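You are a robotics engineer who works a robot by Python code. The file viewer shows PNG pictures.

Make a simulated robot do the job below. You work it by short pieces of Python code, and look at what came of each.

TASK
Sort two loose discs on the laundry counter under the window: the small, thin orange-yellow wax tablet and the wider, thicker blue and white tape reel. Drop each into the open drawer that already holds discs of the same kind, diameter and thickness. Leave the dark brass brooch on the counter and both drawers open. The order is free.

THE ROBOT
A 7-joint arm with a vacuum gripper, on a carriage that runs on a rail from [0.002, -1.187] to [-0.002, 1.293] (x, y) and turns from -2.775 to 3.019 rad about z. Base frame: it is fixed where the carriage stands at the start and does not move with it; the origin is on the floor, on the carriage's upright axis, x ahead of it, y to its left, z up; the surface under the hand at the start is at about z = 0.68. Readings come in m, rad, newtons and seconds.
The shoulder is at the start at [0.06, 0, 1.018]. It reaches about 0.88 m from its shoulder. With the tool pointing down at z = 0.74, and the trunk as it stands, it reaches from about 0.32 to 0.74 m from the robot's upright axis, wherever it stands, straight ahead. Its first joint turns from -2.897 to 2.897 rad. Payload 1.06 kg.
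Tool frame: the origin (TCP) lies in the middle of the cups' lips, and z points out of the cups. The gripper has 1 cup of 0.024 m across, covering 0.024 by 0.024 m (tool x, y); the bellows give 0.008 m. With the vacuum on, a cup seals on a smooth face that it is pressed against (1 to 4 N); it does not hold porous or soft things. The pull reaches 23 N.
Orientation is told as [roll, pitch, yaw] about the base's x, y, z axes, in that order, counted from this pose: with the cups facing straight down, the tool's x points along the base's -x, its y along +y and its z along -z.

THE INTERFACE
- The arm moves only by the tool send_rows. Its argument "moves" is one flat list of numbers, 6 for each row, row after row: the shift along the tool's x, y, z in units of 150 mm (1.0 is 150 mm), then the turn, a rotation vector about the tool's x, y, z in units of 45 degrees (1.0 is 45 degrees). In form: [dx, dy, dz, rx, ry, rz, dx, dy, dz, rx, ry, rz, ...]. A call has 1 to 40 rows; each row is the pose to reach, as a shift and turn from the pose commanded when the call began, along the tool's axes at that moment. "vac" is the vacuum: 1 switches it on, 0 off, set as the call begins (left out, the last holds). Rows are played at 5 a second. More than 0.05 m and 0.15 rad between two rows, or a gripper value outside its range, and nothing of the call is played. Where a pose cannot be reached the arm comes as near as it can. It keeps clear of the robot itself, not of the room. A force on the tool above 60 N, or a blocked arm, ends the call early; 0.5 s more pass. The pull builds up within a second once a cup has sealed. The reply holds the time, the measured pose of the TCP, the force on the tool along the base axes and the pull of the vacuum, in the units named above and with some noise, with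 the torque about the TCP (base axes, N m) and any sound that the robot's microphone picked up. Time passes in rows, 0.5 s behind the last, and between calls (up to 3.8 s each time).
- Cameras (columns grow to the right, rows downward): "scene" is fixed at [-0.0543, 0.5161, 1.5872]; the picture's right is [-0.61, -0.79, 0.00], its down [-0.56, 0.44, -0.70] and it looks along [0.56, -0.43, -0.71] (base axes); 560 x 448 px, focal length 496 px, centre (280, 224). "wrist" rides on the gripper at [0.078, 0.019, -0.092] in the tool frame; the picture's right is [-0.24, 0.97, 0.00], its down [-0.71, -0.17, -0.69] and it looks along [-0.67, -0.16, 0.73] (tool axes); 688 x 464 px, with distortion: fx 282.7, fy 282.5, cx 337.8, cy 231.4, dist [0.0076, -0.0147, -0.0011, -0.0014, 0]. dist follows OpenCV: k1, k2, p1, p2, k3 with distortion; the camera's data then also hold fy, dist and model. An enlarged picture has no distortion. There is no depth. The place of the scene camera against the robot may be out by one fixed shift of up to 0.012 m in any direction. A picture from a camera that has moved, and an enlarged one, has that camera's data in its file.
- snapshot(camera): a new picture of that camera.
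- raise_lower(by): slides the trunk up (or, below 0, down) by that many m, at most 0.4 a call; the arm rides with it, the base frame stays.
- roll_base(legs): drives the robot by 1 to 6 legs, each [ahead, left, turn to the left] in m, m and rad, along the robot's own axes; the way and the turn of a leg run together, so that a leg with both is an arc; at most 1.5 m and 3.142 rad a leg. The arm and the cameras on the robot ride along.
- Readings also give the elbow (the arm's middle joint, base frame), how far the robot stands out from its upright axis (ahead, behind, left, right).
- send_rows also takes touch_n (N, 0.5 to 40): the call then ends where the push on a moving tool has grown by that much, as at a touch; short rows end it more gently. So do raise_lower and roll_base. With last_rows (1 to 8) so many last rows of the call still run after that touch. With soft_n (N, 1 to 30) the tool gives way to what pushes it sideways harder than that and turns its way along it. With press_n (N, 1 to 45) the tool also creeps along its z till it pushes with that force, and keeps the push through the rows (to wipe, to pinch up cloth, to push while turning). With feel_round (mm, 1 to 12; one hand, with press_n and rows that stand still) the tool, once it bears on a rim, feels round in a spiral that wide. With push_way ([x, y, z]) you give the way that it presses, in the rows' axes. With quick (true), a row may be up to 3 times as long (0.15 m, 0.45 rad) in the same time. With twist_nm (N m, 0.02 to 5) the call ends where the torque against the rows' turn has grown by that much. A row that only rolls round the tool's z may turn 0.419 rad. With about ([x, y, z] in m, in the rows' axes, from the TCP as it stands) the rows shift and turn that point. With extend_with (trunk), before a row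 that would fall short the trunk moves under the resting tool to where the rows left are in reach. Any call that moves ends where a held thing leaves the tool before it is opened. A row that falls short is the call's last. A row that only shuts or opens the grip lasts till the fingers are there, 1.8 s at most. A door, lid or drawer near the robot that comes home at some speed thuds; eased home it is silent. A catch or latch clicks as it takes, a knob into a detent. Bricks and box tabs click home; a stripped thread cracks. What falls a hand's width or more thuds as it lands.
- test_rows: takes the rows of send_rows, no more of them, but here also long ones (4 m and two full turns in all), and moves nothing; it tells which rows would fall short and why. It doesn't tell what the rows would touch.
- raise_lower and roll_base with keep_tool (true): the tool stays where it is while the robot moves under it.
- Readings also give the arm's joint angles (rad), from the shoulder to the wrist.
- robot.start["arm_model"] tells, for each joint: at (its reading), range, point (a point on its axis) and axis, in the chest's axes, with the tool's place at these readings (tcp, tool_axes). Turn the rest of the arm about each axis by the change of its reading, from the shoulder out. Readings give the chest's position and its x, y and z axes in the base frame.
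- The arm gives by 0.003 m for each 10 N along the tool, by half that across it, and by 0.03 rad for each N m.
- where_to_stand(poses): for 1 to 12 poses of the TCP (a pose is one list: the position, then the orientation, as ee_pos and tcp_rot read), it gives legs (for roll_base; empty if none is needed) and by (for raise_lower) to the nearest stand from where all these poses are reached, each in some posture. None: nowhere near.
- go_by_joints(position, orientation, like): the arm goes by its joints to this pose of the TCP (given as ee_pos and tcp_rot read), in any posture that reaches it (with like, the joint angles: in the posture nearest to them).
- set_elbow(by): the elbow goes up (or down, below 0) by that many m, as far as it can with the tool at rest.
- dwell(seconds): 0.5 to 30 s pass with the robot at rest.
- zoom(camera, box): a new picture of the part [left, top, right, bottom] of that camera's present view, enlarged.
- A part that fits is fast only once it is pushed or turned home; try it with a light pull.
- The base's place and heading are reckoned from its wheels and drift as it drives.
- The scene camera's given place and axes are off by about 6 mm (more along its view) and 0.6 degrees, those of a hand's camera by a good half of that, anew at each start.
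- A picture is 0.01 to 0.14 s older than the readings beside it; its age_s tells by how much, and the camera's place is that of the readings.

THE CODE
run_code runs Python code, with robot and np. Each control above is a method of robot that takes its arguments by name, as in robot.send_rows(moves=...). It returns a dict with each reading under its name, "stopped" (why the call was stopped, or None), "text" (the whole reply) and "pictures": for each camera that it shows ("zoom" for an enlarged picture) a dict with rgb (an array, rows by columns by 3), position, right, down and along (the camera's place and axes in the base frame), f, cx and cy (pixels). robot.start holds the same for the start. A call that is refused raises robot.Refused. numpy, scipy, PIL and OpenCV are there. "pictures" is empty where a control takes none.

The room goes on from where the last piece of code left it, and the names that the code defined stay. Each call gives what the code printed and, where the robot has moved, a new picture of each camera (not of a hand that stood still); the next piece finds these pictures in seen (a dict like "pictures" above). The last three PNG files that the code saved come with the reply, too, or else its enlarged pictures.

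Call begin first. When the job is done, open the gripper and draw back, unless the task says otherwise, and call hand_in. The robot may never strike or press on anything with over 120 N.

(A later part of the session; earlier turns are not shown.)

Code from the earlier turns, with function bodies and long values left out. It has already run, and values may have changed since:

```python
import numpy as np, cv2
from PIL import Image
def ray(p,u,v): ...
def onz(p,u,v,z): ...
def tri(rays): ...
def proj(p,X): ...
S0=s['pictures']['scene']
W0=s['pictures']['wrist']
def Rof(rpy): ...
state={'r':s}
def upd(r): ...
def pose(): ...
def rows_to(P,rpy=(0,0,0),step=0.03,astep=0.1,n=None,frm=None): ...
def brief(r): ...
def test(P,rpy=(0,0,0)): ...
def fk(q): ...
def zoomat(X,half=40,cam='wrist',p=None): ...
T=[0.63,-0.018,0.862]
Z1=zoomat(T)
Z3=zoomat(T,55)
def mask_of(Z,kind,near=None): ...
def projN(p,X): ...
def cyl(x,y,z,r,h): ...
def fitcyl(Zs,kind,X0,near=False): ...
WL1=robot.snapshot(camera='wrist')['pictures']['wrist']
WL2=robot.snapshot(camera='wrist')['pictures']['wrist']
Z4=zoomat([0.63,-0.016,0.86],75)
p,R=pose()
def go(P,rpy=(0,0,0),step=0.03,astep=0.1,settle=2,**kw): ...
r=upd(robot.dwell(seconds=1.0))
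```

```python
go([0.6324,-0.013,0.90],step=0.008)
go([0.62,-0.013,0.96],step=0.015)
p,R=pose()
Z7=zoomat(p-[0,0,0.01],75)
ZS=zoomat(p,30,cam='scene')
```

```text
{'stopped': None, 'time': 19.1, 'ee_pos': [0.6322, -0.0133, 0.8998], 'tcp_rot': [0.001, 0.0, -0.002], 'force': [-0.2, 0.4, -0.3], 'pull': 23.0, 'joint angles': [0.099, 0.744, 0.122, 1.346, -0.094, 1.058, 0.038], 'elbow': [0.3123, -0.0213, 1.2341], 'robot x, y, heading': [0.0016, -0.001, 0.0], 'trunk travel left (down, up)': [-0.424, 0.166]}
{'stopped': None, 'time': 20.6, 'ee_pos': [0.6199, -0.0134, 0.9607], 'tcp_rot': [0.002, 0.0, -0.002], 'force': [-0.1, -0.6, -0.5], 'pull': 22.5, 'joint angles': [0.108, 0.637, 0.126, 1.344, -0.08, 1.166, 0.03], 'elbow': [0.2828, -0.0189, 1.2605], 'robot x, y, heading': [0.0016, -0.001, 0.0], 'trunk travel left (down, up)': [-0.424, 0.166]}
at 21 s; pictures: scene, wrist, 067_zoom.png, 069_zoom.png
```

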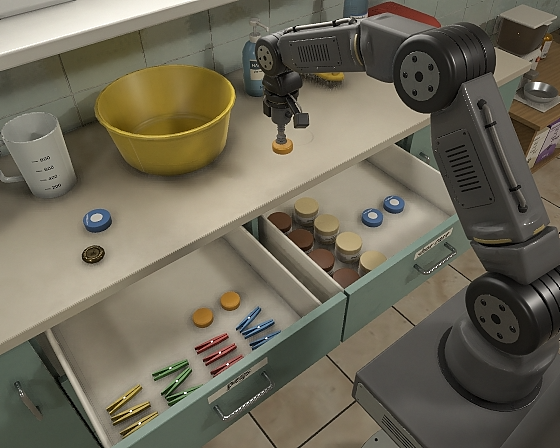

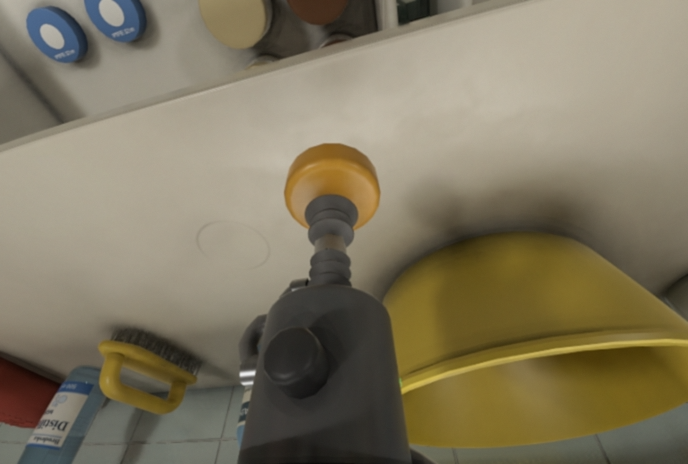

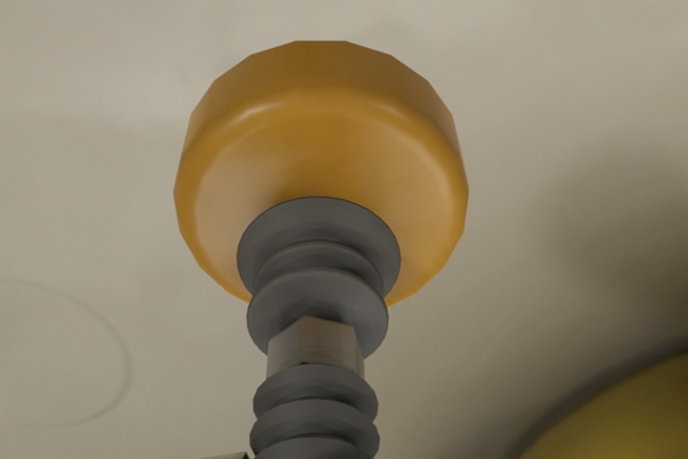

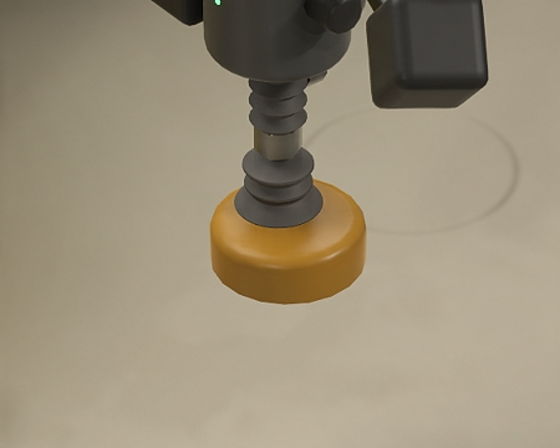

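```python
go([0.505,-0.013,0.97],step=0.02)
r=upd(robot.roll_base(legs=[[0,0.362,0]]));print(r['text'])
r=upd(robot.dwell(seconds=0.5));brief(r)
```

```text
{'stopped': None, 'time': 22.3, 'ee_pos': [0.5061, -0.0123, 0.9707], 'tcp_rot': [0.002, 0.0, -0.002], 'force': [-0.2, -0.2, 0.5], 'pull': 23.5, 'joint angles': [0.141, 0.3, 0.134, 1.84, -0.045, 1.005, 0.014], 'elbow': [0.1917, -0.0141, 1.3259], 'robot x, y, heading': [0.0016, -0.001, 0.0], 'trunk travel left (down, up)': [-0.424, 0.166]}
time: 24.5
ee_pos: [0.5063, 0.3531, 0.9698]
tcp_rot: [0.0, -0.001, 0.001]
force: [-0.2, 0.7, 0.1]
torque: [-0.05, 0.01, 0.0]
pull: 22.7
joint angles: [0.141, 0.3, 0.133, 1.84, -0.047, 1.005, 0.016]
elbow: [0.1904, 0.3509, 1.3237]
trunk travel left (down, up): [-0.424, 0.166]
robot x, y, heading: [-0.0051, 0.3608, 0.001]
stands out: [0.549, 0.223, 1.14, 1.76]
chest position: [-0.0006, 0.3638, 1.0182]
chest axes: [[1.0, 0.0031, 0.0], [-0.0031, 1.0, -0.0007], [0.0, 0.0007, 1.0]]
{'stopped': None, 'time': 25.0, 'ee_pos': [0.5057, 0.3517, 0.9688], 'tcp_rot': [0.0, -0.001, 0.001], 'force': [-0.2, -0.9, 0.4], 'pull': 23.3, 'joint angles': [0.141, 0.3, 0.133, 1.84, -0.045, 1.005, 0.014], 'elbow': [0.1904, 0.3478, 1.324], 'robot x, y, heading': [-0.0051, 0.3604, 0.001], 'trunk travel left (down, up)': [-0.424, 0.166]}
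at 25 s; pictures: scene, wrist
```

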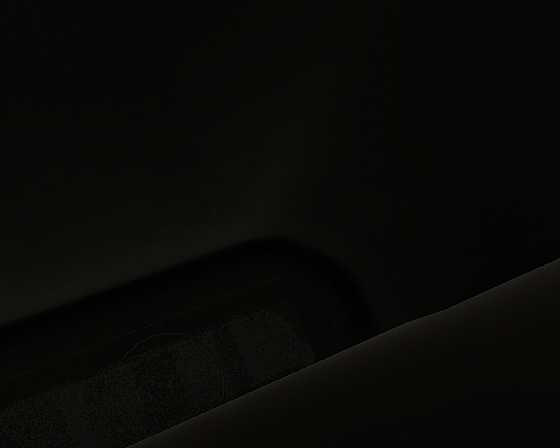

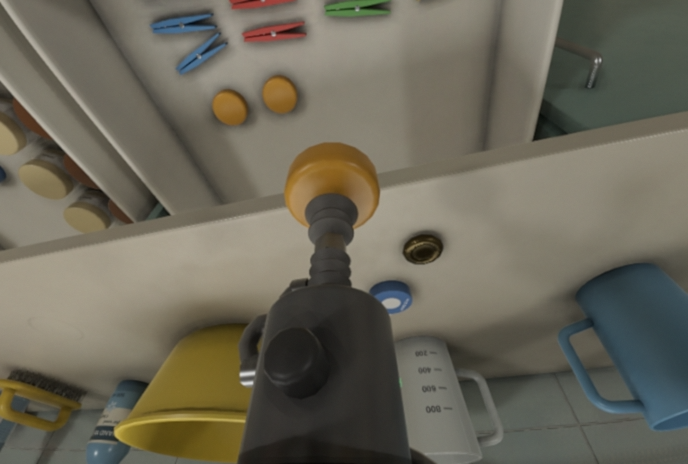

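```python
test([0.508,0.35,0.69])
r=go([0.508,0.35,0.86],step=0.02)
print(r['stands out'])
r=go([0.508,0.35,0.74],step=0.01,touch_n=5)
print(r['stands out'])
Wd=robot.snapshot(camera='wrist')['pictures']['wrist']
```

```text
[0.508, 0.35, 0.69] every row is in reach
{'stopped': None, 'time': 26.7, 'ee_pos': [0.5056, 0.3509, 0.8606], 'tcp_rot': [0.0, -0.001, 0.001], 'force': [0.4, -0.2, -0.1], 'pull': 22.8, 'joint angles': [0.124, 0.489, 0.112, 1.923, -0.077, 0.733, 0.037], 'elbow': [0.2444, 0.3443, 1.2947], 'robot x, y, heading': [-0.0051, 0.3608, 0.001], 'trunk travel left (down, up)': [-0.424, 0.166]}
[0.554, 0.223, 1.14, 1.76]
{'stopped': None, 'time': 32.1, 'ee_pos': [0.5092, 0.3494, 0.7392], 'tcp_rot': [0.0, -0.001, 0.001], 'force': [-0.5, 0.2, -0.4], 'pull': 23.3, 'joint angles': [0.094, 0.771, 0.073, 1.894, -0.11, 0.48, 0.058], 'elbow': [0.3171, 0.3424, 1.2301], 'robot x, y, heading': [-0.0051, 0.3608, 0.001], 'trunk travel left (down, up)': [-0.424, 0.166]}
[0.557, 0.223, 1.14, 1.76]
at 32 s; pictures: scene, wrist
```

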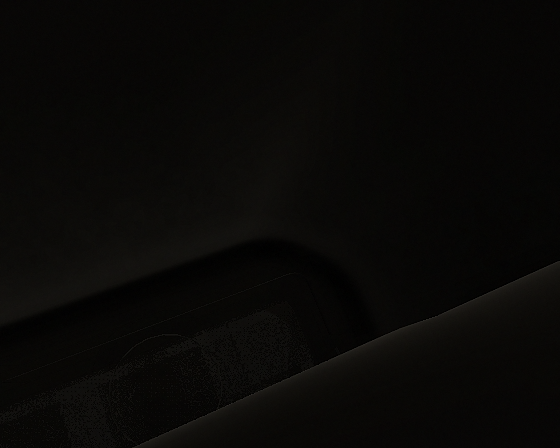

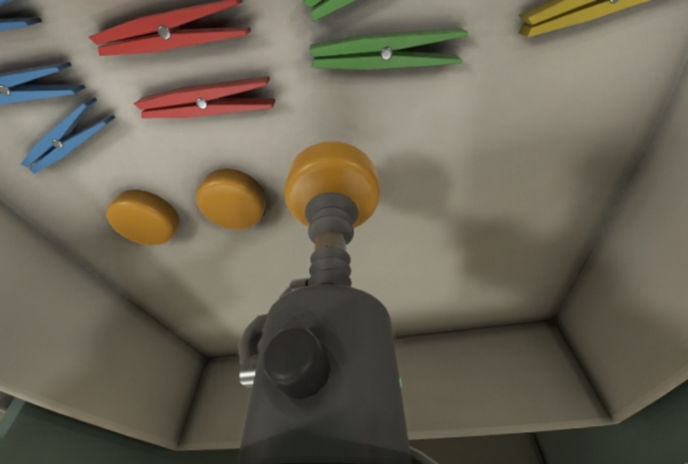

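```python
r=go([0.507,0.35,0.708],step=0.005,touch_n=4)
print(r['stands out'])
if r['stopped'] is None:
    r=go([0.507,0.35,0.680],step=0.0015,touch_n=2.5,settle=0)
r=upd(robot.dwell(seconds=0.5));brief(r);print(r['stands out'])
```

```text
{'stopped': None, 'time': 34.1, 'ee_pos': [0.5079, 0.3512, 0.7072], 'tcp_rot': [0.0, -0.001, 0.001], 'force': [0.1, -0.1, -0.2], 'pull': 23.0, 'joint angles': [0.084, 0.85, 0.063, 1.874, -0.113, 0.421, 0.066], 'elbow': [0.3308, 0.3419, 1.206], 'robot x, y, heading': [-0.0051, 0.3608, 0.001], 'trunk travel left (down, up)': [-0.424, 0.166]}
[0.555, 0.223, 1.14, 1.76]
{'stopped': "stopped in row 13: the force on the tool changed by as much as was asked; the commanded pose now lies on the row's line, as far along as the tool got", 'time': 37.2, 'ee_pos': [0.5074, 0.349, 0.6941], 'tcp_rot': [0.002, -0.001, 0.001], 'force': [0.6, -0.1, 0.3], 'pull': 23.0, 'joint angles': [0.084, 0.887, 0.059, 1.861, -0.115, 0.396, 0.063], 'elbow': [0.337, 0.3445, 1.1977], 'robot x, y, heading': [-0.0051, 0.3608, 0.001], 'trunk travel left (down, up)': [-0.424, 0.166]}
{'stopped': None, 'time': 37.7, 'ee_pos': [0.5074, 0.349, 0.6941], 'tcp_rot': [0.002, -0.001, 0.001], 'force': [0.7, 0.4, -0.1], 'pull': 22.7, 'joint angles': [0.084, 0.887, 0.059, 1.861, -0.115, 0.396, 0.063], 'elbow': [0.337, 0.3445, 1.1977], 'robot x, y, heading': [-0.0051, 0.3608, 0.001], 'trunk travel left (down, up)': [-0.424, 0.166]}
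[0.554, 0.223, 1.14, 1.76]
at 38 s; pictures: scene, wrist
```

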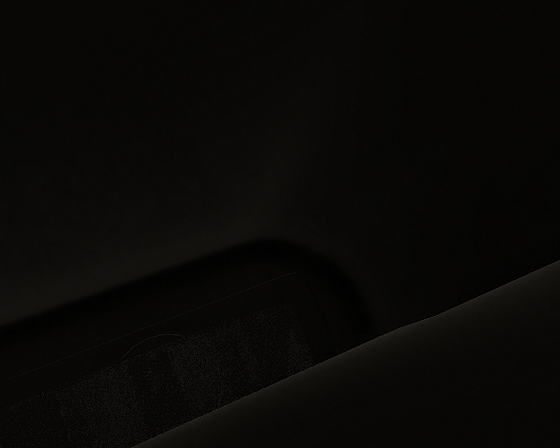

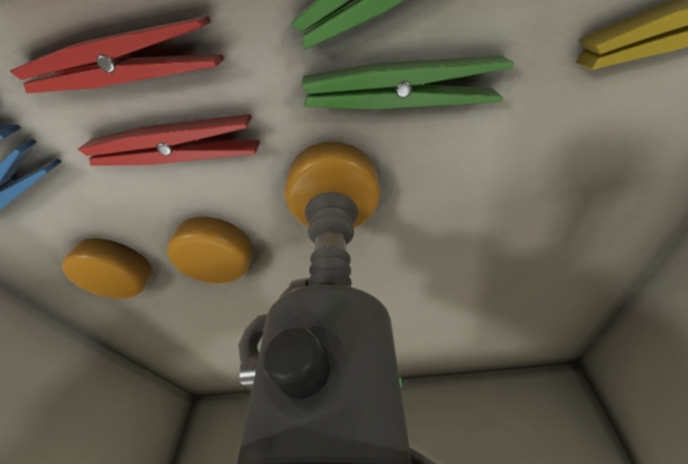

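```python
r=upd(robot.send_rows(moves=[0]*6*5,vac=0));brief(r)
p,R=pose()
go([p[0],p[1],0.72],step=0.005)
Image.fromarray(robot.snapshot(camera='wrist')['pictures']['wrist']['rgb']).save('rel1.png')
go([0.505,0.35,0.96],step=0.025)
```

```text
{'stopped': None, 'time': 39.1, 'ee_pos': [0.5064, 0.3514, 0.694], 'tcp_rot': [0.0, -0.001, 0.001], 'force': [0.2, -0.6, 0.8], 'pull': 0.2, 'joint angles': [0.082, 0.887, 0.058, 1.862, -0.115, 0.396, 0.065], 'elbow': [0.3385, 0.3418, 1.1975], 'robot x, y, heading': [-0.0051, 0.3608, 0.001], 'trunk travel left (down, up)': [-0.424, 0.166]}
{'stopped': None, 'time': 40.7, 'ee_pos': [0.5064, 0.3499, 0.7188], 'tcp_rot': [0.002, -0.001, 0.001], 'force': [0.0, 0.0, 0.0], 'pull': 0.1, 'joint angles': [0.089, 0.82, 0.065, 1.888, -0.11, 0.438, 0.059], 'elbow': [0.3269, 0.342, 1.2175], 'robot x, y, heading': [-0.0051, 0.3608, 0.001], 'trunk travel left (down, up)': [-0.424, 0.166]}
{'stopped': None, 'time': 43.3, 'ee_pos': [0.5067, 0.3502, 0.9619], 'tcp_rot': [0.0, 0.006, -0.006], 'force': [-0.1, 0.3, -0.9], 'pull': 0.1, 'joint angles': [0.124, 0.318, 0.11, 1.838, -0.042, 0.993, 0.012], 'elbow': [0.1982, 0.35, 1.3215], 'robot x, y, heading': [-0.0051, 0.3608, 0.001], 'trunk travel left (down, up)': [-0.424, 0.166]}
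at 43 s; pictures: scene, wrist, rel1.png
```

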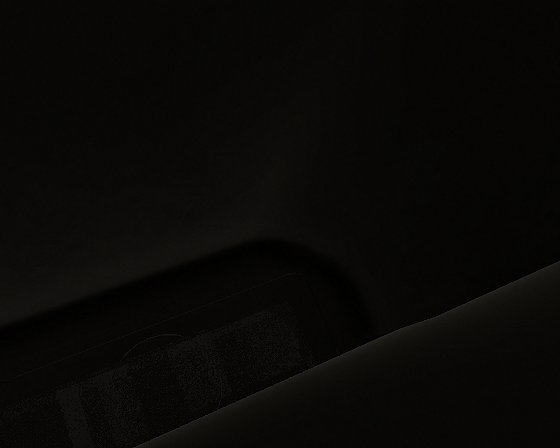

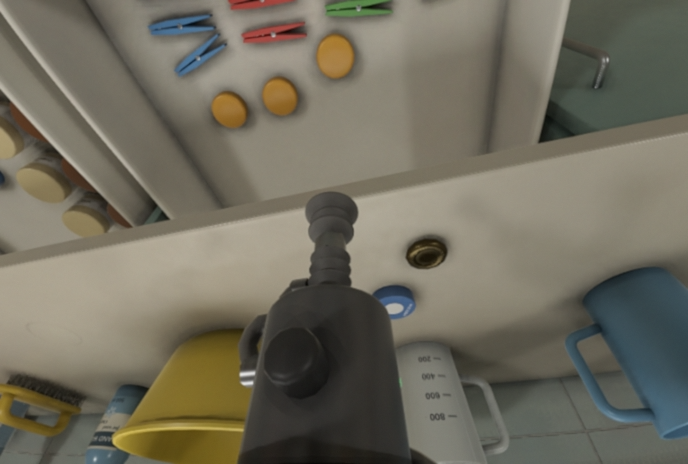

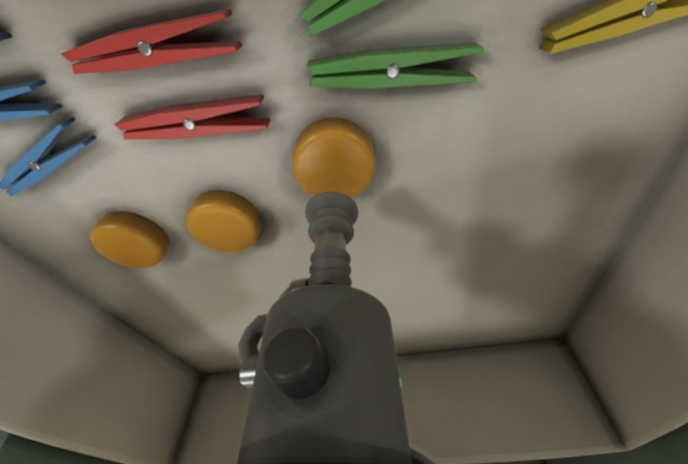

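```python
RE=[0.738,0.361,0.866]
go([0.64,0.33,0.98])
B1=zoomat(RE,45)
go([0.70,0.36,0.95])
B2=zoomat(RE,60)
go([0.68,0.31,0.93])
B3=zoomat(RE,60)
print(fitcyl([B1,B2,B3],'b',RE),fitcyl([B1,B3],'b',RE),fitcyl([B2,B3],'b',RE))
```

```text
{'stopped': None, 'time': 45.1, 'ee_pos': [0.6403, 0.3315, 0.9801], 'tcp_rot': [0.0, 0.006, -0.006], 'force': [0.0, -0.4, 0.6], 'pull': 0.1, 'joint angles': [0.112, 0.693, 0.093, 1.189, -0.063, 1.267, -0.012], 'elbow': [0.3006, 0.3384, 1.2484], 'robot x, y, heading': [-0.0051, 0.3608, 0.001], 'trunk travel left (down, up)': [-0.424, 0.166]}
{'stopped': None, 'time': 46.4, 'ee_pos': [0.6986, 0.3596, 0.9493], 'tcp_rot': [-0.001, -0.004, 0.004], 'force': [0.3, 0.5, -0.2], 'pull': 0.0, 'joint angles': [0.045, 0.949, 0.091, 0.824, -0.075, 1.365, 0.023], 'elbow': [0.3492, 0.3525, 1.1811], 'robot x, y, heading': [-0.0051, 0.3608, 0.001], 'trunk travel left (down, up)': [-0.424, 0.166]}
{'stopped': None, 'time': 47.3, 'ee_pos': [0.6806, 0.3108, 0.9292], 'tcp_rot': [0.002, -0.008, 0.004], 'force': [1.1, 1.0, 0.0], 'pull': 0.1, 'joint angles': [0.133, 0.883, 0.087, 1.002, -0.068, 1.251, -0.056], 'elbow': [0.3356, 0.3309, 1.199], 'robot x, y, heading': [-0.0051, 0.3608, 0.001], 'trunk travel left (down, up)': [-0.424, 0.166]}
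(array([0.7442, 0.3626, 0.8645, 0.0261, 0.016 ]), 3.9132195937857515) (array([0.7414, 0.3619, 0.8681, 0.0258, 0.016 ]), 1.5104841062113825) (array([0.7441, 0.3628, 0.8646, 0.026 , 0.0158]), 4.504994487102235)
at 47 s; pictures: scene, wrist, 091_zoom.png, 094_zoom.png, 097_zoom.png
```

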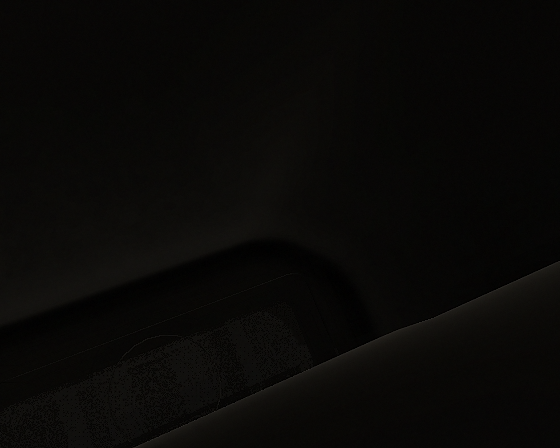

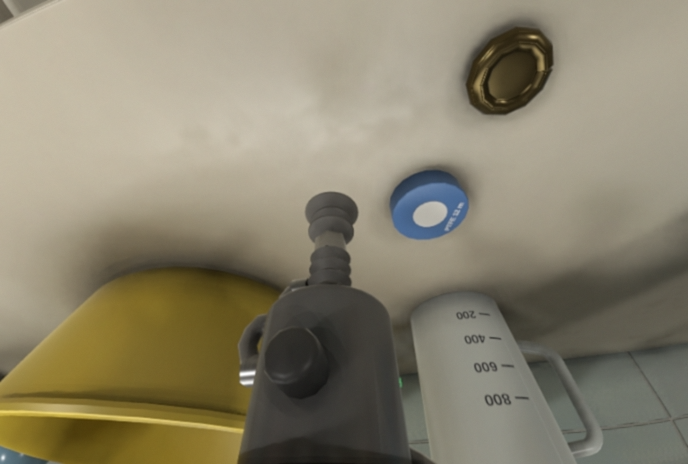

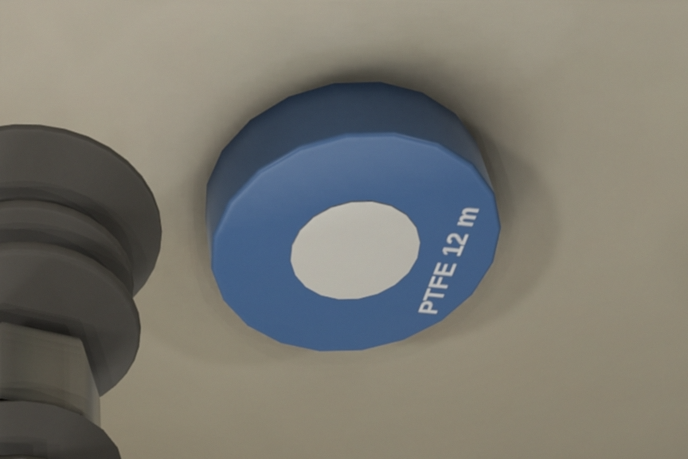

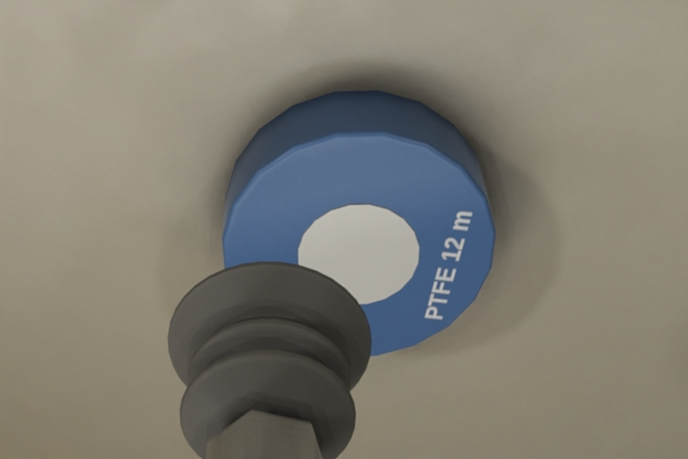

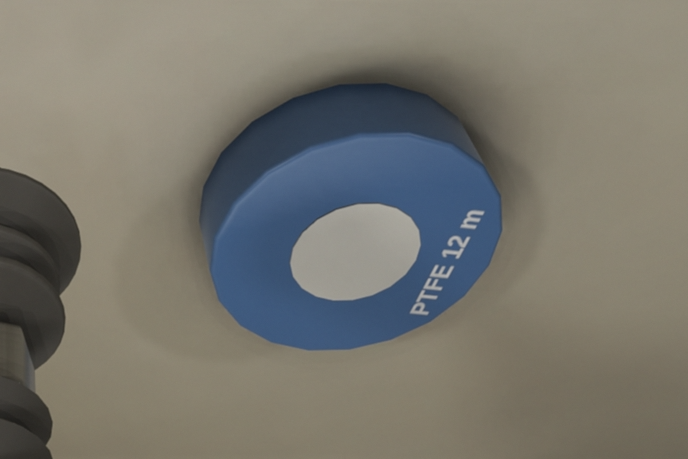

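```python
test([0.732,0.365,0.90]);test([0.732,0.365,0.868])
go([0.70,0.365,0.915],step=0.02)
go([0.732,0.365,0.893],step=0.008,settle=3)
B4=zoomat(RE,75)
```

```text
[0.732, 0.365, 0.9] every row is in reach
[0.732, 0.365, 0.868] every row is in reach
{'stopped': None, 'time': 48.4, 'ee_pos': [0.7008, 0.3644, 0.9146], 'tcp_rot': [-0.005, 0.009, -0.004], 'force': [-0.7, -0.2, -0.4], 'pull': 0.1, 'joint angles': [0.035, 0.991, 0.084, 0.846, -0.075, 1.312, 0.038], 'elbow': [0.3562, 0.3571, 1.1673], 'robot x, y, heading': [-0.0051, 0.3607, 0.001], 'trunk travel left (down, up)': [-0.424, 0.166]}
{'stopped': None, 'time': 50.1, 'ee_pos': [0.7314, 0.364, 0.8929], 'tcp_rot': [-0.002, -0.003, -0.002], 'force': [0.8, -0.6, -0.1], 'pull': 0.1, 'joint angles': [0.023, 1.194, 0.08, 0.524, -0.077, 1.422, 0.024], 'elbow': [0.38, 0.3595, 1.1066], 'robot x, y, heading': [-0.0051, 0.3608, 0.001], 'trunk travel left (down, up)': [-0.424, 0.166]}
at 50 s; pictures: scene, wrist, 104_zoom.png
```

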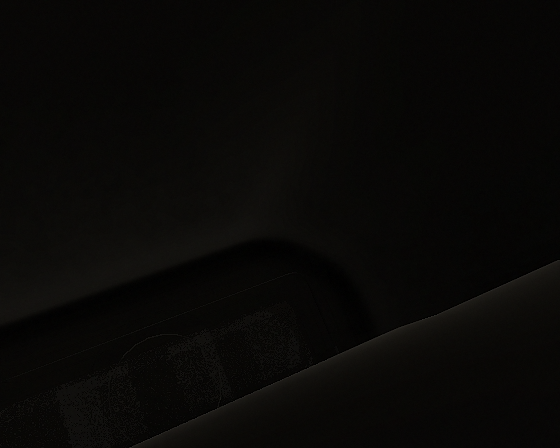

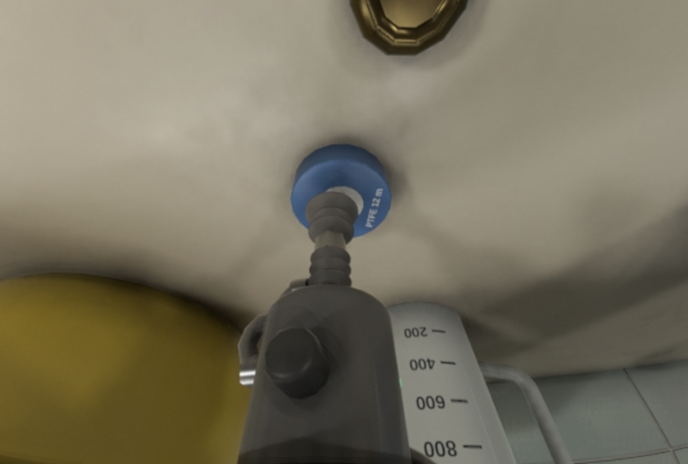

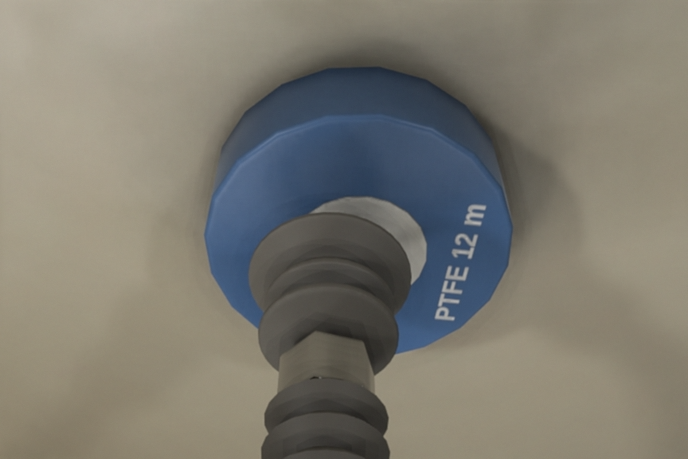

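```python
test([0.736,0.367,0.885]);test([0.736,0.367,0.868])
go([0.735,0.367,0.885],step=0.004,settle=2)
p,R=pose()
r=go([p[0],p[1],0.866],step=0.0015,settle=0,touch_n=2.5,vac=1)
r=upd(robot.dwell(seconds=1.0));brief(r)
B5=zoomat(RE,75)
```

```text
[0.736, 0.367, 0.885] every row is in reach
[0.736, 0.367, 0.868] every row is in reach
{'stopped': None, 'time': 51.2, 'ee_pos': [0.7346, 0.3661, 0.8855], 'tcp_rot': [0.0, -0.003, 0.006], 'force': [-0.8, -0.5, -0.4], 'pull': 0.1, 'joint angles': [0.017, 1.251, 0.082, 0.433, -0.077, 1.459, 0.017], 'elbow': [0.387, 0.358, 1.0873], 'robot x, y, heading': [-0.0051, 0.3608, 0.001], 'trunk travel left (down, up)': [-0.424, 0.166]}
{'stopped': "stopped in row 10: the force on the tool changed by as much as was asked; the commanded pose now lies on the row's line, as far along as the tool got", 'time': 53.7, 'ee_pos': [0.7359, 0.3664, 0.8751], 'tcp_rot': [0.0, -0.003, 0.006], 'force': [0.3, 0.1, 0.4], 'pull': 23.5, 'joint angles': [0.016, 1.251, 0.082, 0.463, -0.075, 1.429, 0.021], 'elbow': [0.3835, 0.3623, 1.0857], 'robot x, y, heading': [-0.0051, 0.3608, 0.001], 'trunk travel left (down, up)': [-0.424, 0.166]}
{'stopped': None, 'time': 54.7, 'ee_pos': [0.7361, 0.3664, 0.8751], 'tcp_rot': [0.0, -0.003, 0.006], 'force': [0.3, 0.1, 0.1], 'pull': 23.2, 'joint angles': [0.016, 1.251, 0.082, 0.461, -0.075, 1.429, 0.021], 'elbow': [0.3835, 0.3623, 1.0857], 'robot x, y, heading': [-0.0051, 0.3608, 0.001], 'trunk travel left (down, up)': [-0.424, 0.166]}
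at 55 s; pictures: scene, wrist, 112_zoom.png
```

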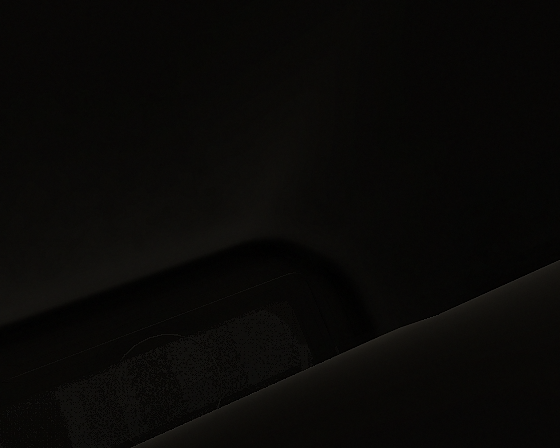

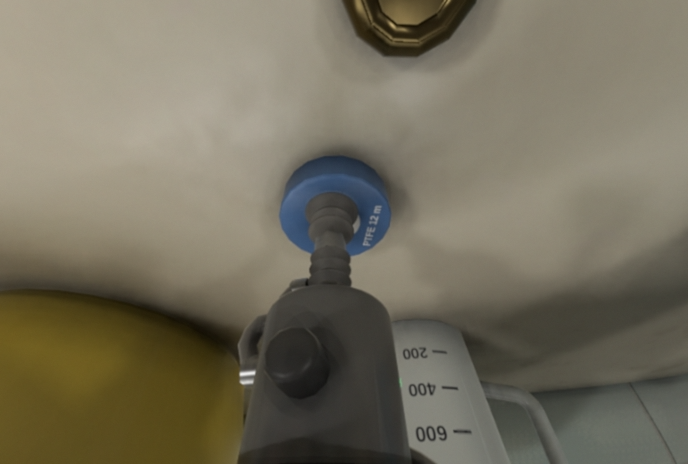

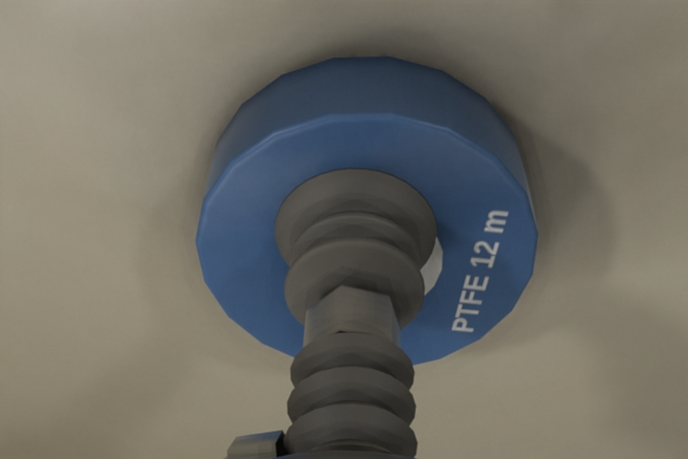

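```python
go([0.731,0.366,0.897],step=0.005,settle=1)
r=go([0.70,0.366,0.945],step=0.012,settle=1)
assert r['pull']>15
r=go([0.48,0.362,0.98],step=0.02)
assert r['pull']>15
r=upd(robot.roll_base(legs=[[0,-0.60,0]]));brief(r)
r=upd(robot.dwell(seconds=0.5));brief(r)
```

```text
{'stopped': None, 'time': 56.1, 'ee_pos': [0.7301, 0.3666, 0.8966], 'tcp_rot': [0.009, 0.006, -0.006], 'force': [0.2, 0.4, -0.2], 'pull': 23.2, 'joint angles': [0.021, 1.204, 0.084, 0.492, -0.07, 1.452, 0.026], 'elbow': [0.3826, 0.3632, 1.1016], 'robot x, y, heading': [-0.0051, 0.3608, 0.001], 'trunk travel left (down, up)': [-0.424, 0.166]}
{'stopped': None, 'time': 57.5, 'ee_pos': [0.6991, 0.3657, 0.9471], 'tcp_rot': [-0.005, 0.001, 0.001], 'force': [0.0, -0.2, -0.5], 'pull': 23.2, 'joint angles': [0.03, 0.96, 0.082, 0.813, -0.073, 1.372, 0.033], 'elbow': [0.3497, 0.357, 1.1786], 'robot x, y, heading': [-0.0051, 0.3608, 0.001], 'trunk travel left (down, up)': [-0.424, 0.166]}
{'stopped': None, 'time': 60.4, 'ee_pos': [0.4824, 0.3634, 0.9785], 'tcp_rot': [-0.004, 0.001, 0.004], 'force': [0.5, 0.5, -0.7], 'pull': 22.9, 'joint angles': [0.08, 0.225, 0.091, 1.913, -0.03, 1.005, 0.026], 'elbow': [0.1651, 0.3569, 1.333], 'robot x, y, heading': [-0.0051, 0.3608, 0.001], 'trunk travel left (down, up)': [-0.424, 0.166]}
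{'stopped': None, 'time': 63.9, 'ee_pos': [0.4828, -0.2397, 0.9782], 'tcp_rot': [0.002, -0.002, -0.016], 'force': [0.4, -0.5, 0.4], 'pull': 23.0, 'joint angles': [0.082, 0.222, 0.091, 1.916, -0.023, 1.0, 0.026], 'elbow': [0.1715, -0.2405, 1.3305], 'robot x, y, heading': [0.002, -0.2327, -0.007], 'trunk travel left (down, up)': [-0.424, 0.166]}
{'stopped': None, 'time': 64.4, 'ee_pos': [0.4827, -0.2402, 0.9782], 'tcp_rot': [0.002, -0.002, -0.016], 'force': [-0.2, -0.1, -0.1], 'pull': 23.4, 'joint angles': [0.082, 0.222, 0.091, 1.916, -0.023, 1.0, 0.026], 'elbow': [0.1695, -0.2448, 1.3323], 'robot x, y, heading': [0.0019, -0.233, -0.007], 'trunk travel left (down, up)': [-0.424, 0.166]}
at 64 s; pictures: scene, wrist
```

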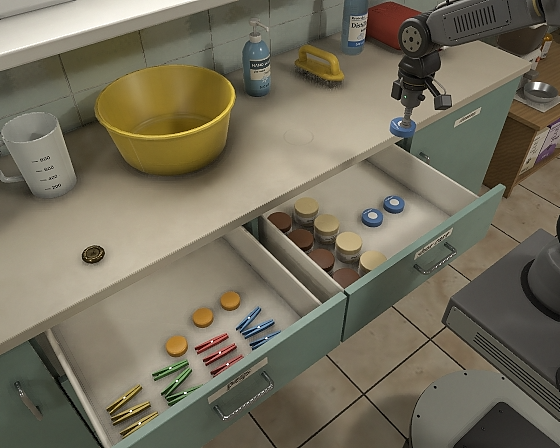

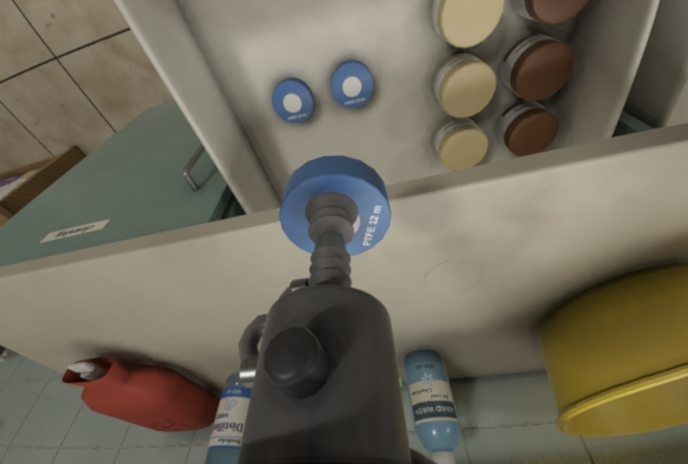

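```python
RA=[0.51,-0.232,0.69];RB=[0.508,-0.306,0.69]
WR1=robot.snapshot(camera='wrist')['pictures']['wrist']
C1=zoomat((np.array(RA)+RB)/2,50,p=WR1)
go([0.455,-0.17,0.93],step=0.015)
WR2=robot.snapshot(camera='wrist')['pictures']['wrist']
C2=zoomat((np.array(RA)+RB)/2,60,p=WR2)
print(fitcyl([C1,C2],'b',RA,True),fitcyl([C1,C2],'b',RB,True))
z=robot.zoom(camera='scene',box=[340,272,560,448])
```

```text
{'stopped': None, 'time': 66.2, 'ee_pos': [0.4552, -0.169, 0.9301], 'tcp_rot': [0.001, -0.001, 0.0], 'force': [1.6, 0.3, 0.2], 'pull': 23.0, 'joint angles': [-0.042, 0.241, 0.148, 2.054, -0.047, 0.848, 0.211], 'elbow': [0.1731, -0.227, 1.3322], 'robot x, y, heading': [0.0019, -0.2331, -0.007], 'trunk travel left (down, up)': [-0.424, 0.166]}
(array([ 0.523 , -0.2318,  0.6784,  0.0265,  0.0149]), 1.7094553498532328) (array([ 0.5231, -0.3137,  0.6774,  0.0266,  0.0158]), 1.6354352420990268)
at 66 s; pictures: scene, wrist, 121_zoom.png, 124_zoom.png, 125_zoom.png
```

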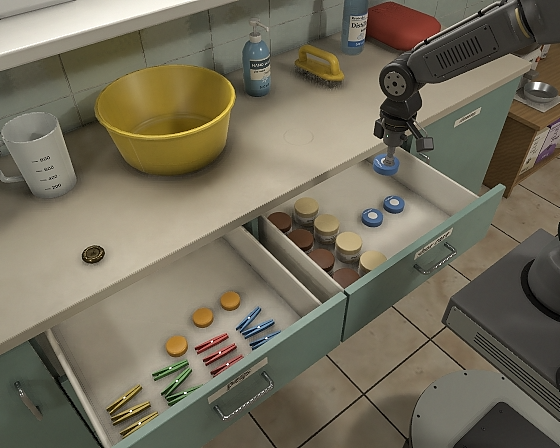

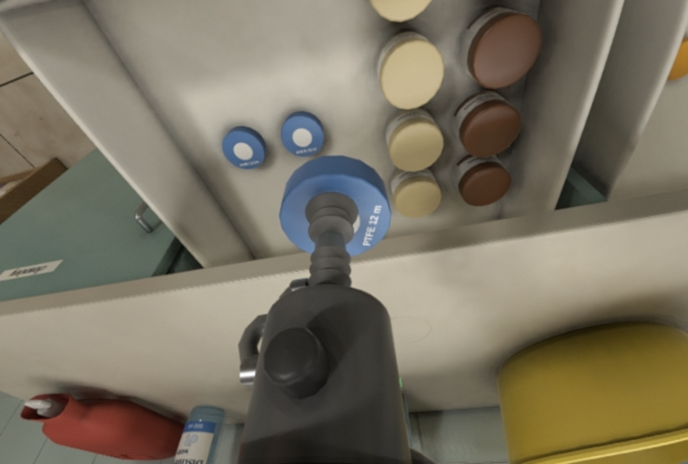

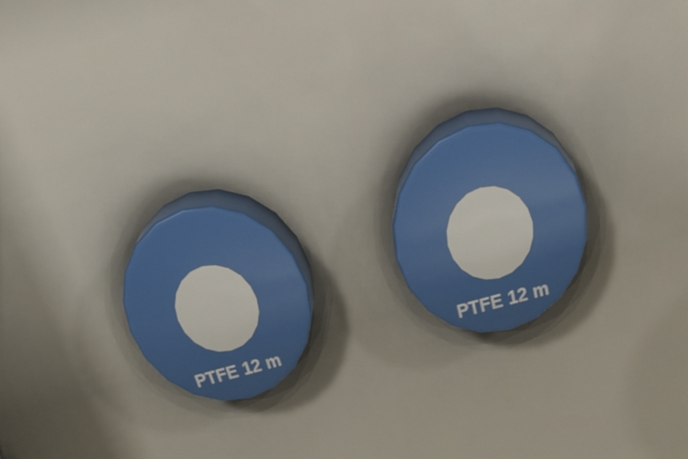

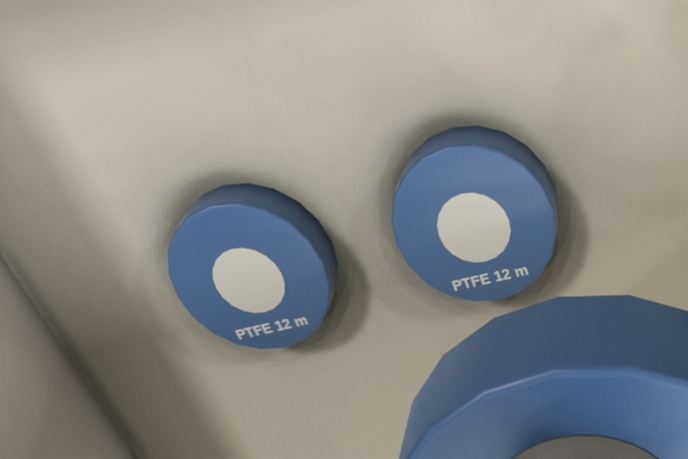

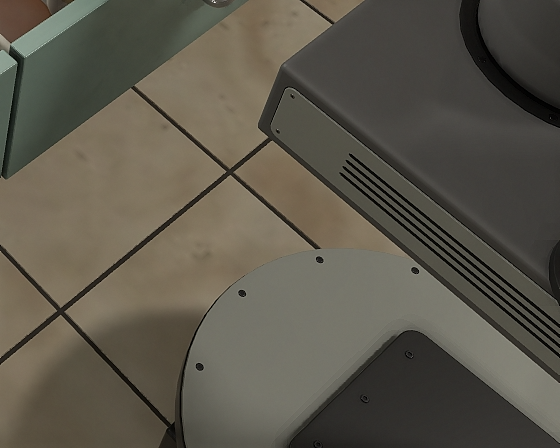

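```python
print('jar',tri([ray(WR1,467,88),ray(WR2,417,143)]),tri([ray(WR1,463,147),ray(WR2,417,197)]))
print('front inner top corner R',tri([ray(W0,168,31),ray(S0,478,197)]))
print('R wall floor line',onz(WR2,140,100,0.672),onz(WR2,235,235,0.672))
test([0.435,-0.235,0.93],(0,0,1.5));
r=go([0.435,-0.235,0.93],(0,0,1.5),astep=0.1,settle=3)
test([0.435,-0.235,0.69],(0,0,1.5));print(r['stands out'])
```

```text
jar (array([ 0.5543, -0.0934,  0.6961]), [0.0006822736394138509, 0.0006822736394139055]) (array([ 0.626 , -0.0996,  0.7102]), [0.0006739265098201893, 0.000673926509820151])
front inner top corner R (array([ 0.333 , -0.374 ,  0.8162]), [0.006539069696916263, 0.006539069696916275])
R wall floor line [ 0.4363 -0.4048  0.672 ] [ 0.6659 -0.4017  0.672 ]
[0.435, -0.235, 0.93] every row is in reach
{'stopped': None, 'time': 70.1, 'ee_pos': [0.4343, -0.2345, 0.9301], 'tcp_rot': [-0.002, 0.001, 1.497], 'force': [0.0, 0.0, 0.1], 'pull': 23.1, 'joint angles': [0.251, 0.178, 0.281, 2.145, -0.066, 0.824, -1.435], 'elbow': [0.1543, -0.251, 1.3353], 'robot x, y, heading': [0.0019, -0.2331, -0.007], 'trunk travel left (down, up)': [-0.424, 0.166]}
[0.435, -0.235, 0.69] every row is in reach
[0.481, 0.223, 1.74, 1.162]
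at 70 s; pictures: scene, wrist
```

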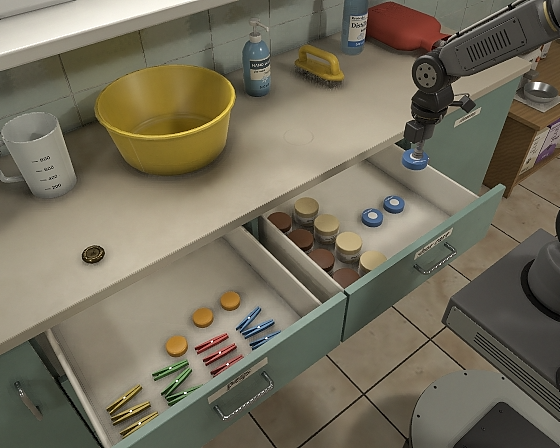

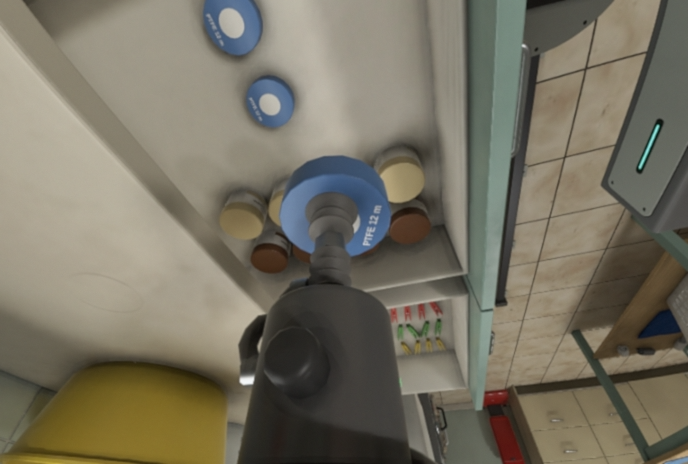

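```python
Y=(0,0,1.5)
go([0.437,-0.225,0.87],Y,step=0.015)
r=go([0.437,-0.225,0.76],Y,step=0.01,touch_n=5)
```

```text
{'stopped': None, 'time': 71.6, 'ee_pos': [0.4374, -0.2257, 0.8708], 'tcp_rot': [0.001, -0.001, 1.506], 'force': [0.0, -0.6, 0.2], 'pull': 22.8, 'joint angles': [0.206, 0.319, 0.265, 2.176, -0.134, 0.66, -1.36], 'elbow': [0.1971, -0.2571, 1.3207], 'robot x, y, heading': [0.0019, -0.2331, -0.007], 'trunk travel left (down, up)': [-0.424, 0.166]}
{'stopped': None, 'time': 76.7, 'ee_pos': [0.4384, -0.2244, 0.7582], 'tcp_rot': [0.002, -0.001, 1.498], 'force': [0.4, 0.3, -0.2], 'pull': 23.3, 'joint angles': [0.113, 0.613, 0.162, 2.171, -0.255, 0.375, -1.246], 'elbow': [0.2805, -0.258, 1.2704], 'robot x, y, heading': [0.0019, -0.2331, -0.007], 'trunk travel left (down, up)': [-0.424, 0.166]}
at 77 s; pictures: scene, wrist
```

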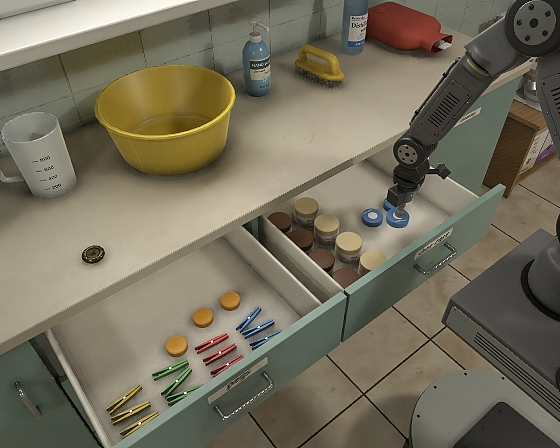

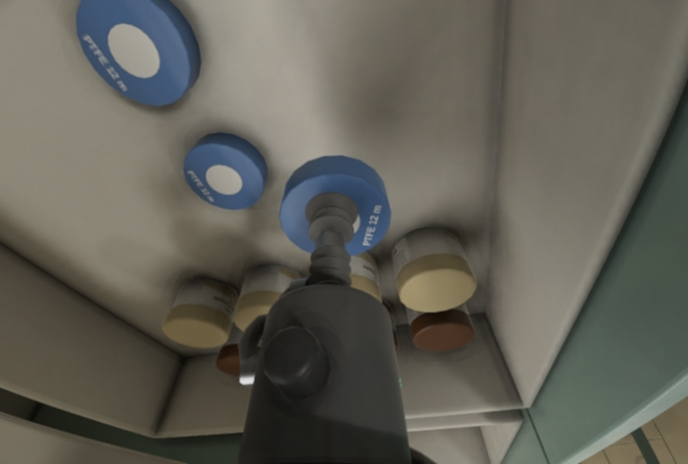

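```python
r=go([0.437,-0.225,0.712],Y,step=0.005,touch_n=4)
if r['stopped'] is None:
    r=go([0.437,-0.225,0.685],Y,step=0.0015,touch_n=2.5,settle=0)
r=upd(robot.dwell(seconds=0.5));brief(r)
```

```text
{'stopped': None, 'time': 79.2, 'ee_pos': [0.4371, -0.2265, 0.7128], 'tcp_rot': [0.002, -0.001, 1.496], 'force': [-1.5, -0.3, 0.1], 'pull': 23.2, 'joint angles': [0.072, 0.744, 0.113, 2.14, -0.286, 0.274, -1.216], 'elbow': [0.3107, -0.2525, 1.2352], 'robot x, y, heading': [0.0019, -0.2331, -0.007], 'trunk travel left (down, up)': [-0.424, 0.166]}
{'stopped': "stopped in row 14: the force on the tool changed by as much as was asked; the commanded pose now lies on the row's line, as far along as the tool got", 'time': 82.6, 'ee_pos': [0.4355, -0.2264, 0.6952], 'tcp_rot': [-0.004, 0.002, 1.499], 'force': [0.5, -1.0, 0.6], 'pull': 22.9, 'joint angles': [0.044, 0.792, 0.087, 2.128, -0.295, 0.229, -1.197], 'elbow': [0.3251, -0.2485, 1.2249], 'robot x, y, heading': [0.0019, -0.2331, -0.007], 'trunk travel left (down, up)': [-0.424, 0.166]}
{'stopped': None, 'time': 83.2, 'ee_pos': [0.4354, -0.2264, 0.6952], 'tcp_rot': [-0.004, 0.002, 1.499], 'force': [0.3, -0.4, 1.2], 'pull': 23.1, 'joint angles': [0.044, 0.792, 0.087, 2.128, -0.295, 0.229, -1.197], 'elbow': [0.3251, -0.2485, 1.2249], 'robot x, y, heading': [0.0019, -0.2331, -0.007], 'trunk travel left (down, up)': [-0.424, 0.166]}
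at 83 s; pictures: scene, wrist
```

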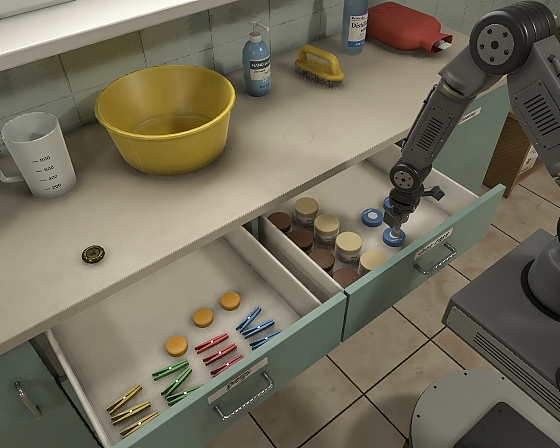

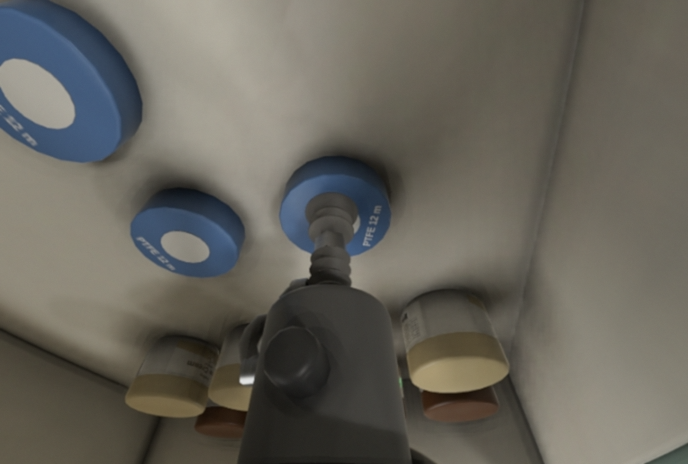

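```python
r=upd(robot.send_rows(moves=[0]*6*5,vac=0));brief(r)
p,R=pose()
go([p[0],p[1],0.72],Y,step=0.005,settle=1)
go([0.437,-0.226,0.96],Y,step=0.025)
go([0.41,-0.26,1.07],(0,0,0),step=0.025)
upd(robot.dwell(seconds=1.5))
SF=robot.snapshot(camera='scene')['pictures']['scene']
a=S0['rgb'].astype(float);b=SF['rgb'].astype(float)
d=np.clip(np.abs(cv2.GaussianBlur(a,(3,3),0)-cv2.GaussianBlur(b,(3,3),0)).max(2)*4,0,255).astype(np.uint8)
Image.fromarray(d).resize((1120,896)).save('diff.png')
Image.fromarray(robot.zoom(camera='scene',box=[50,200,330,424])['pictures']['zoom']['rgb']).save('left.png')
Image.fromarray(robot.zoom(camera='scene',box=[250,130,510,338])['pictures']['zoom']['rgb']).save('right.png')
```

```text
{'stopped': None, 'time': 84.6, 'ee_pos': [0.4359, -0.2247, 0.6945], 'tcp_rot': [-0.005, 0.004, 1.506], 'force': [0.1, 0.5, 0.5], 'pull': 0.1, 'joint angles': [0.044, 0.792, 0.089, 2.126, -0.298, 0.23, -1.203], 'elbow': [0.3251, -0.2485, 1.2249], 'robot x, y, heading': [0.0019, -0.2331, -0.007], 'trunk travel left (down, up)': [-0.424, 0.166]}
{'stopped': None, 'time': 86.2, 'ee_pos': [0.4358, -0.2245, 0.7214], 'tcp_rot': [0.001, -0.001, 1.496], 'force': [0.1, 0.1, -0.1], 'pull': 0.1, 'joint angles': [0.079, 0.721, 0.124, 2.149, -0.288, 0.288, -1.213], 'elbow': [0.3066, -0.2527, 1.2439], 'robot x, y, heading': [0.0019, -0.2331, -0.007], 'trunk travel left (down, up)': [-0.424, 0.166]}
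{'stopped': None, 'time': 88.7, 'ee_pos': [0.4382, -0.2267, 0.9604], 'tcp_rot': [0.001, -0.001, 1.496], 'force': [0.0, 0.8, 0.1], 'pull': 0.1, 'joint angles': [0.272, 0.136, 0.323, 2.096, -0.052, 0.916, -1.422], 'elbow': [0.1375, -0.2444, 1.3432], 'robot x, y, heading': [0.0019, -0.2331, -0.007], 'trunk travel left (down, up)': [-0.424, 0.166]}
{'stopped': None, 'time': 92.3, 'ee_pos': [0.4095, -0.2597, 1.0703], 'tcp_rot': [0.001, 0.001, 0.006], 'force': [0.3, 0.7, 0.0], 'pull': 0.0, 'joint angles': [0.302, -0.084, 0.23, 1.995, 0.021, 1.23, -0.093], 'elbow': [0.0685, -0.23, 1.3509], 'robot x, y, heading': [0.0019, -0.2331, -0.007], 'trunk travel left (down, up)': [-0.424, 0.166]}
at 94 s; pictures: scene, wrist, diff.png, left.png, right.png
```

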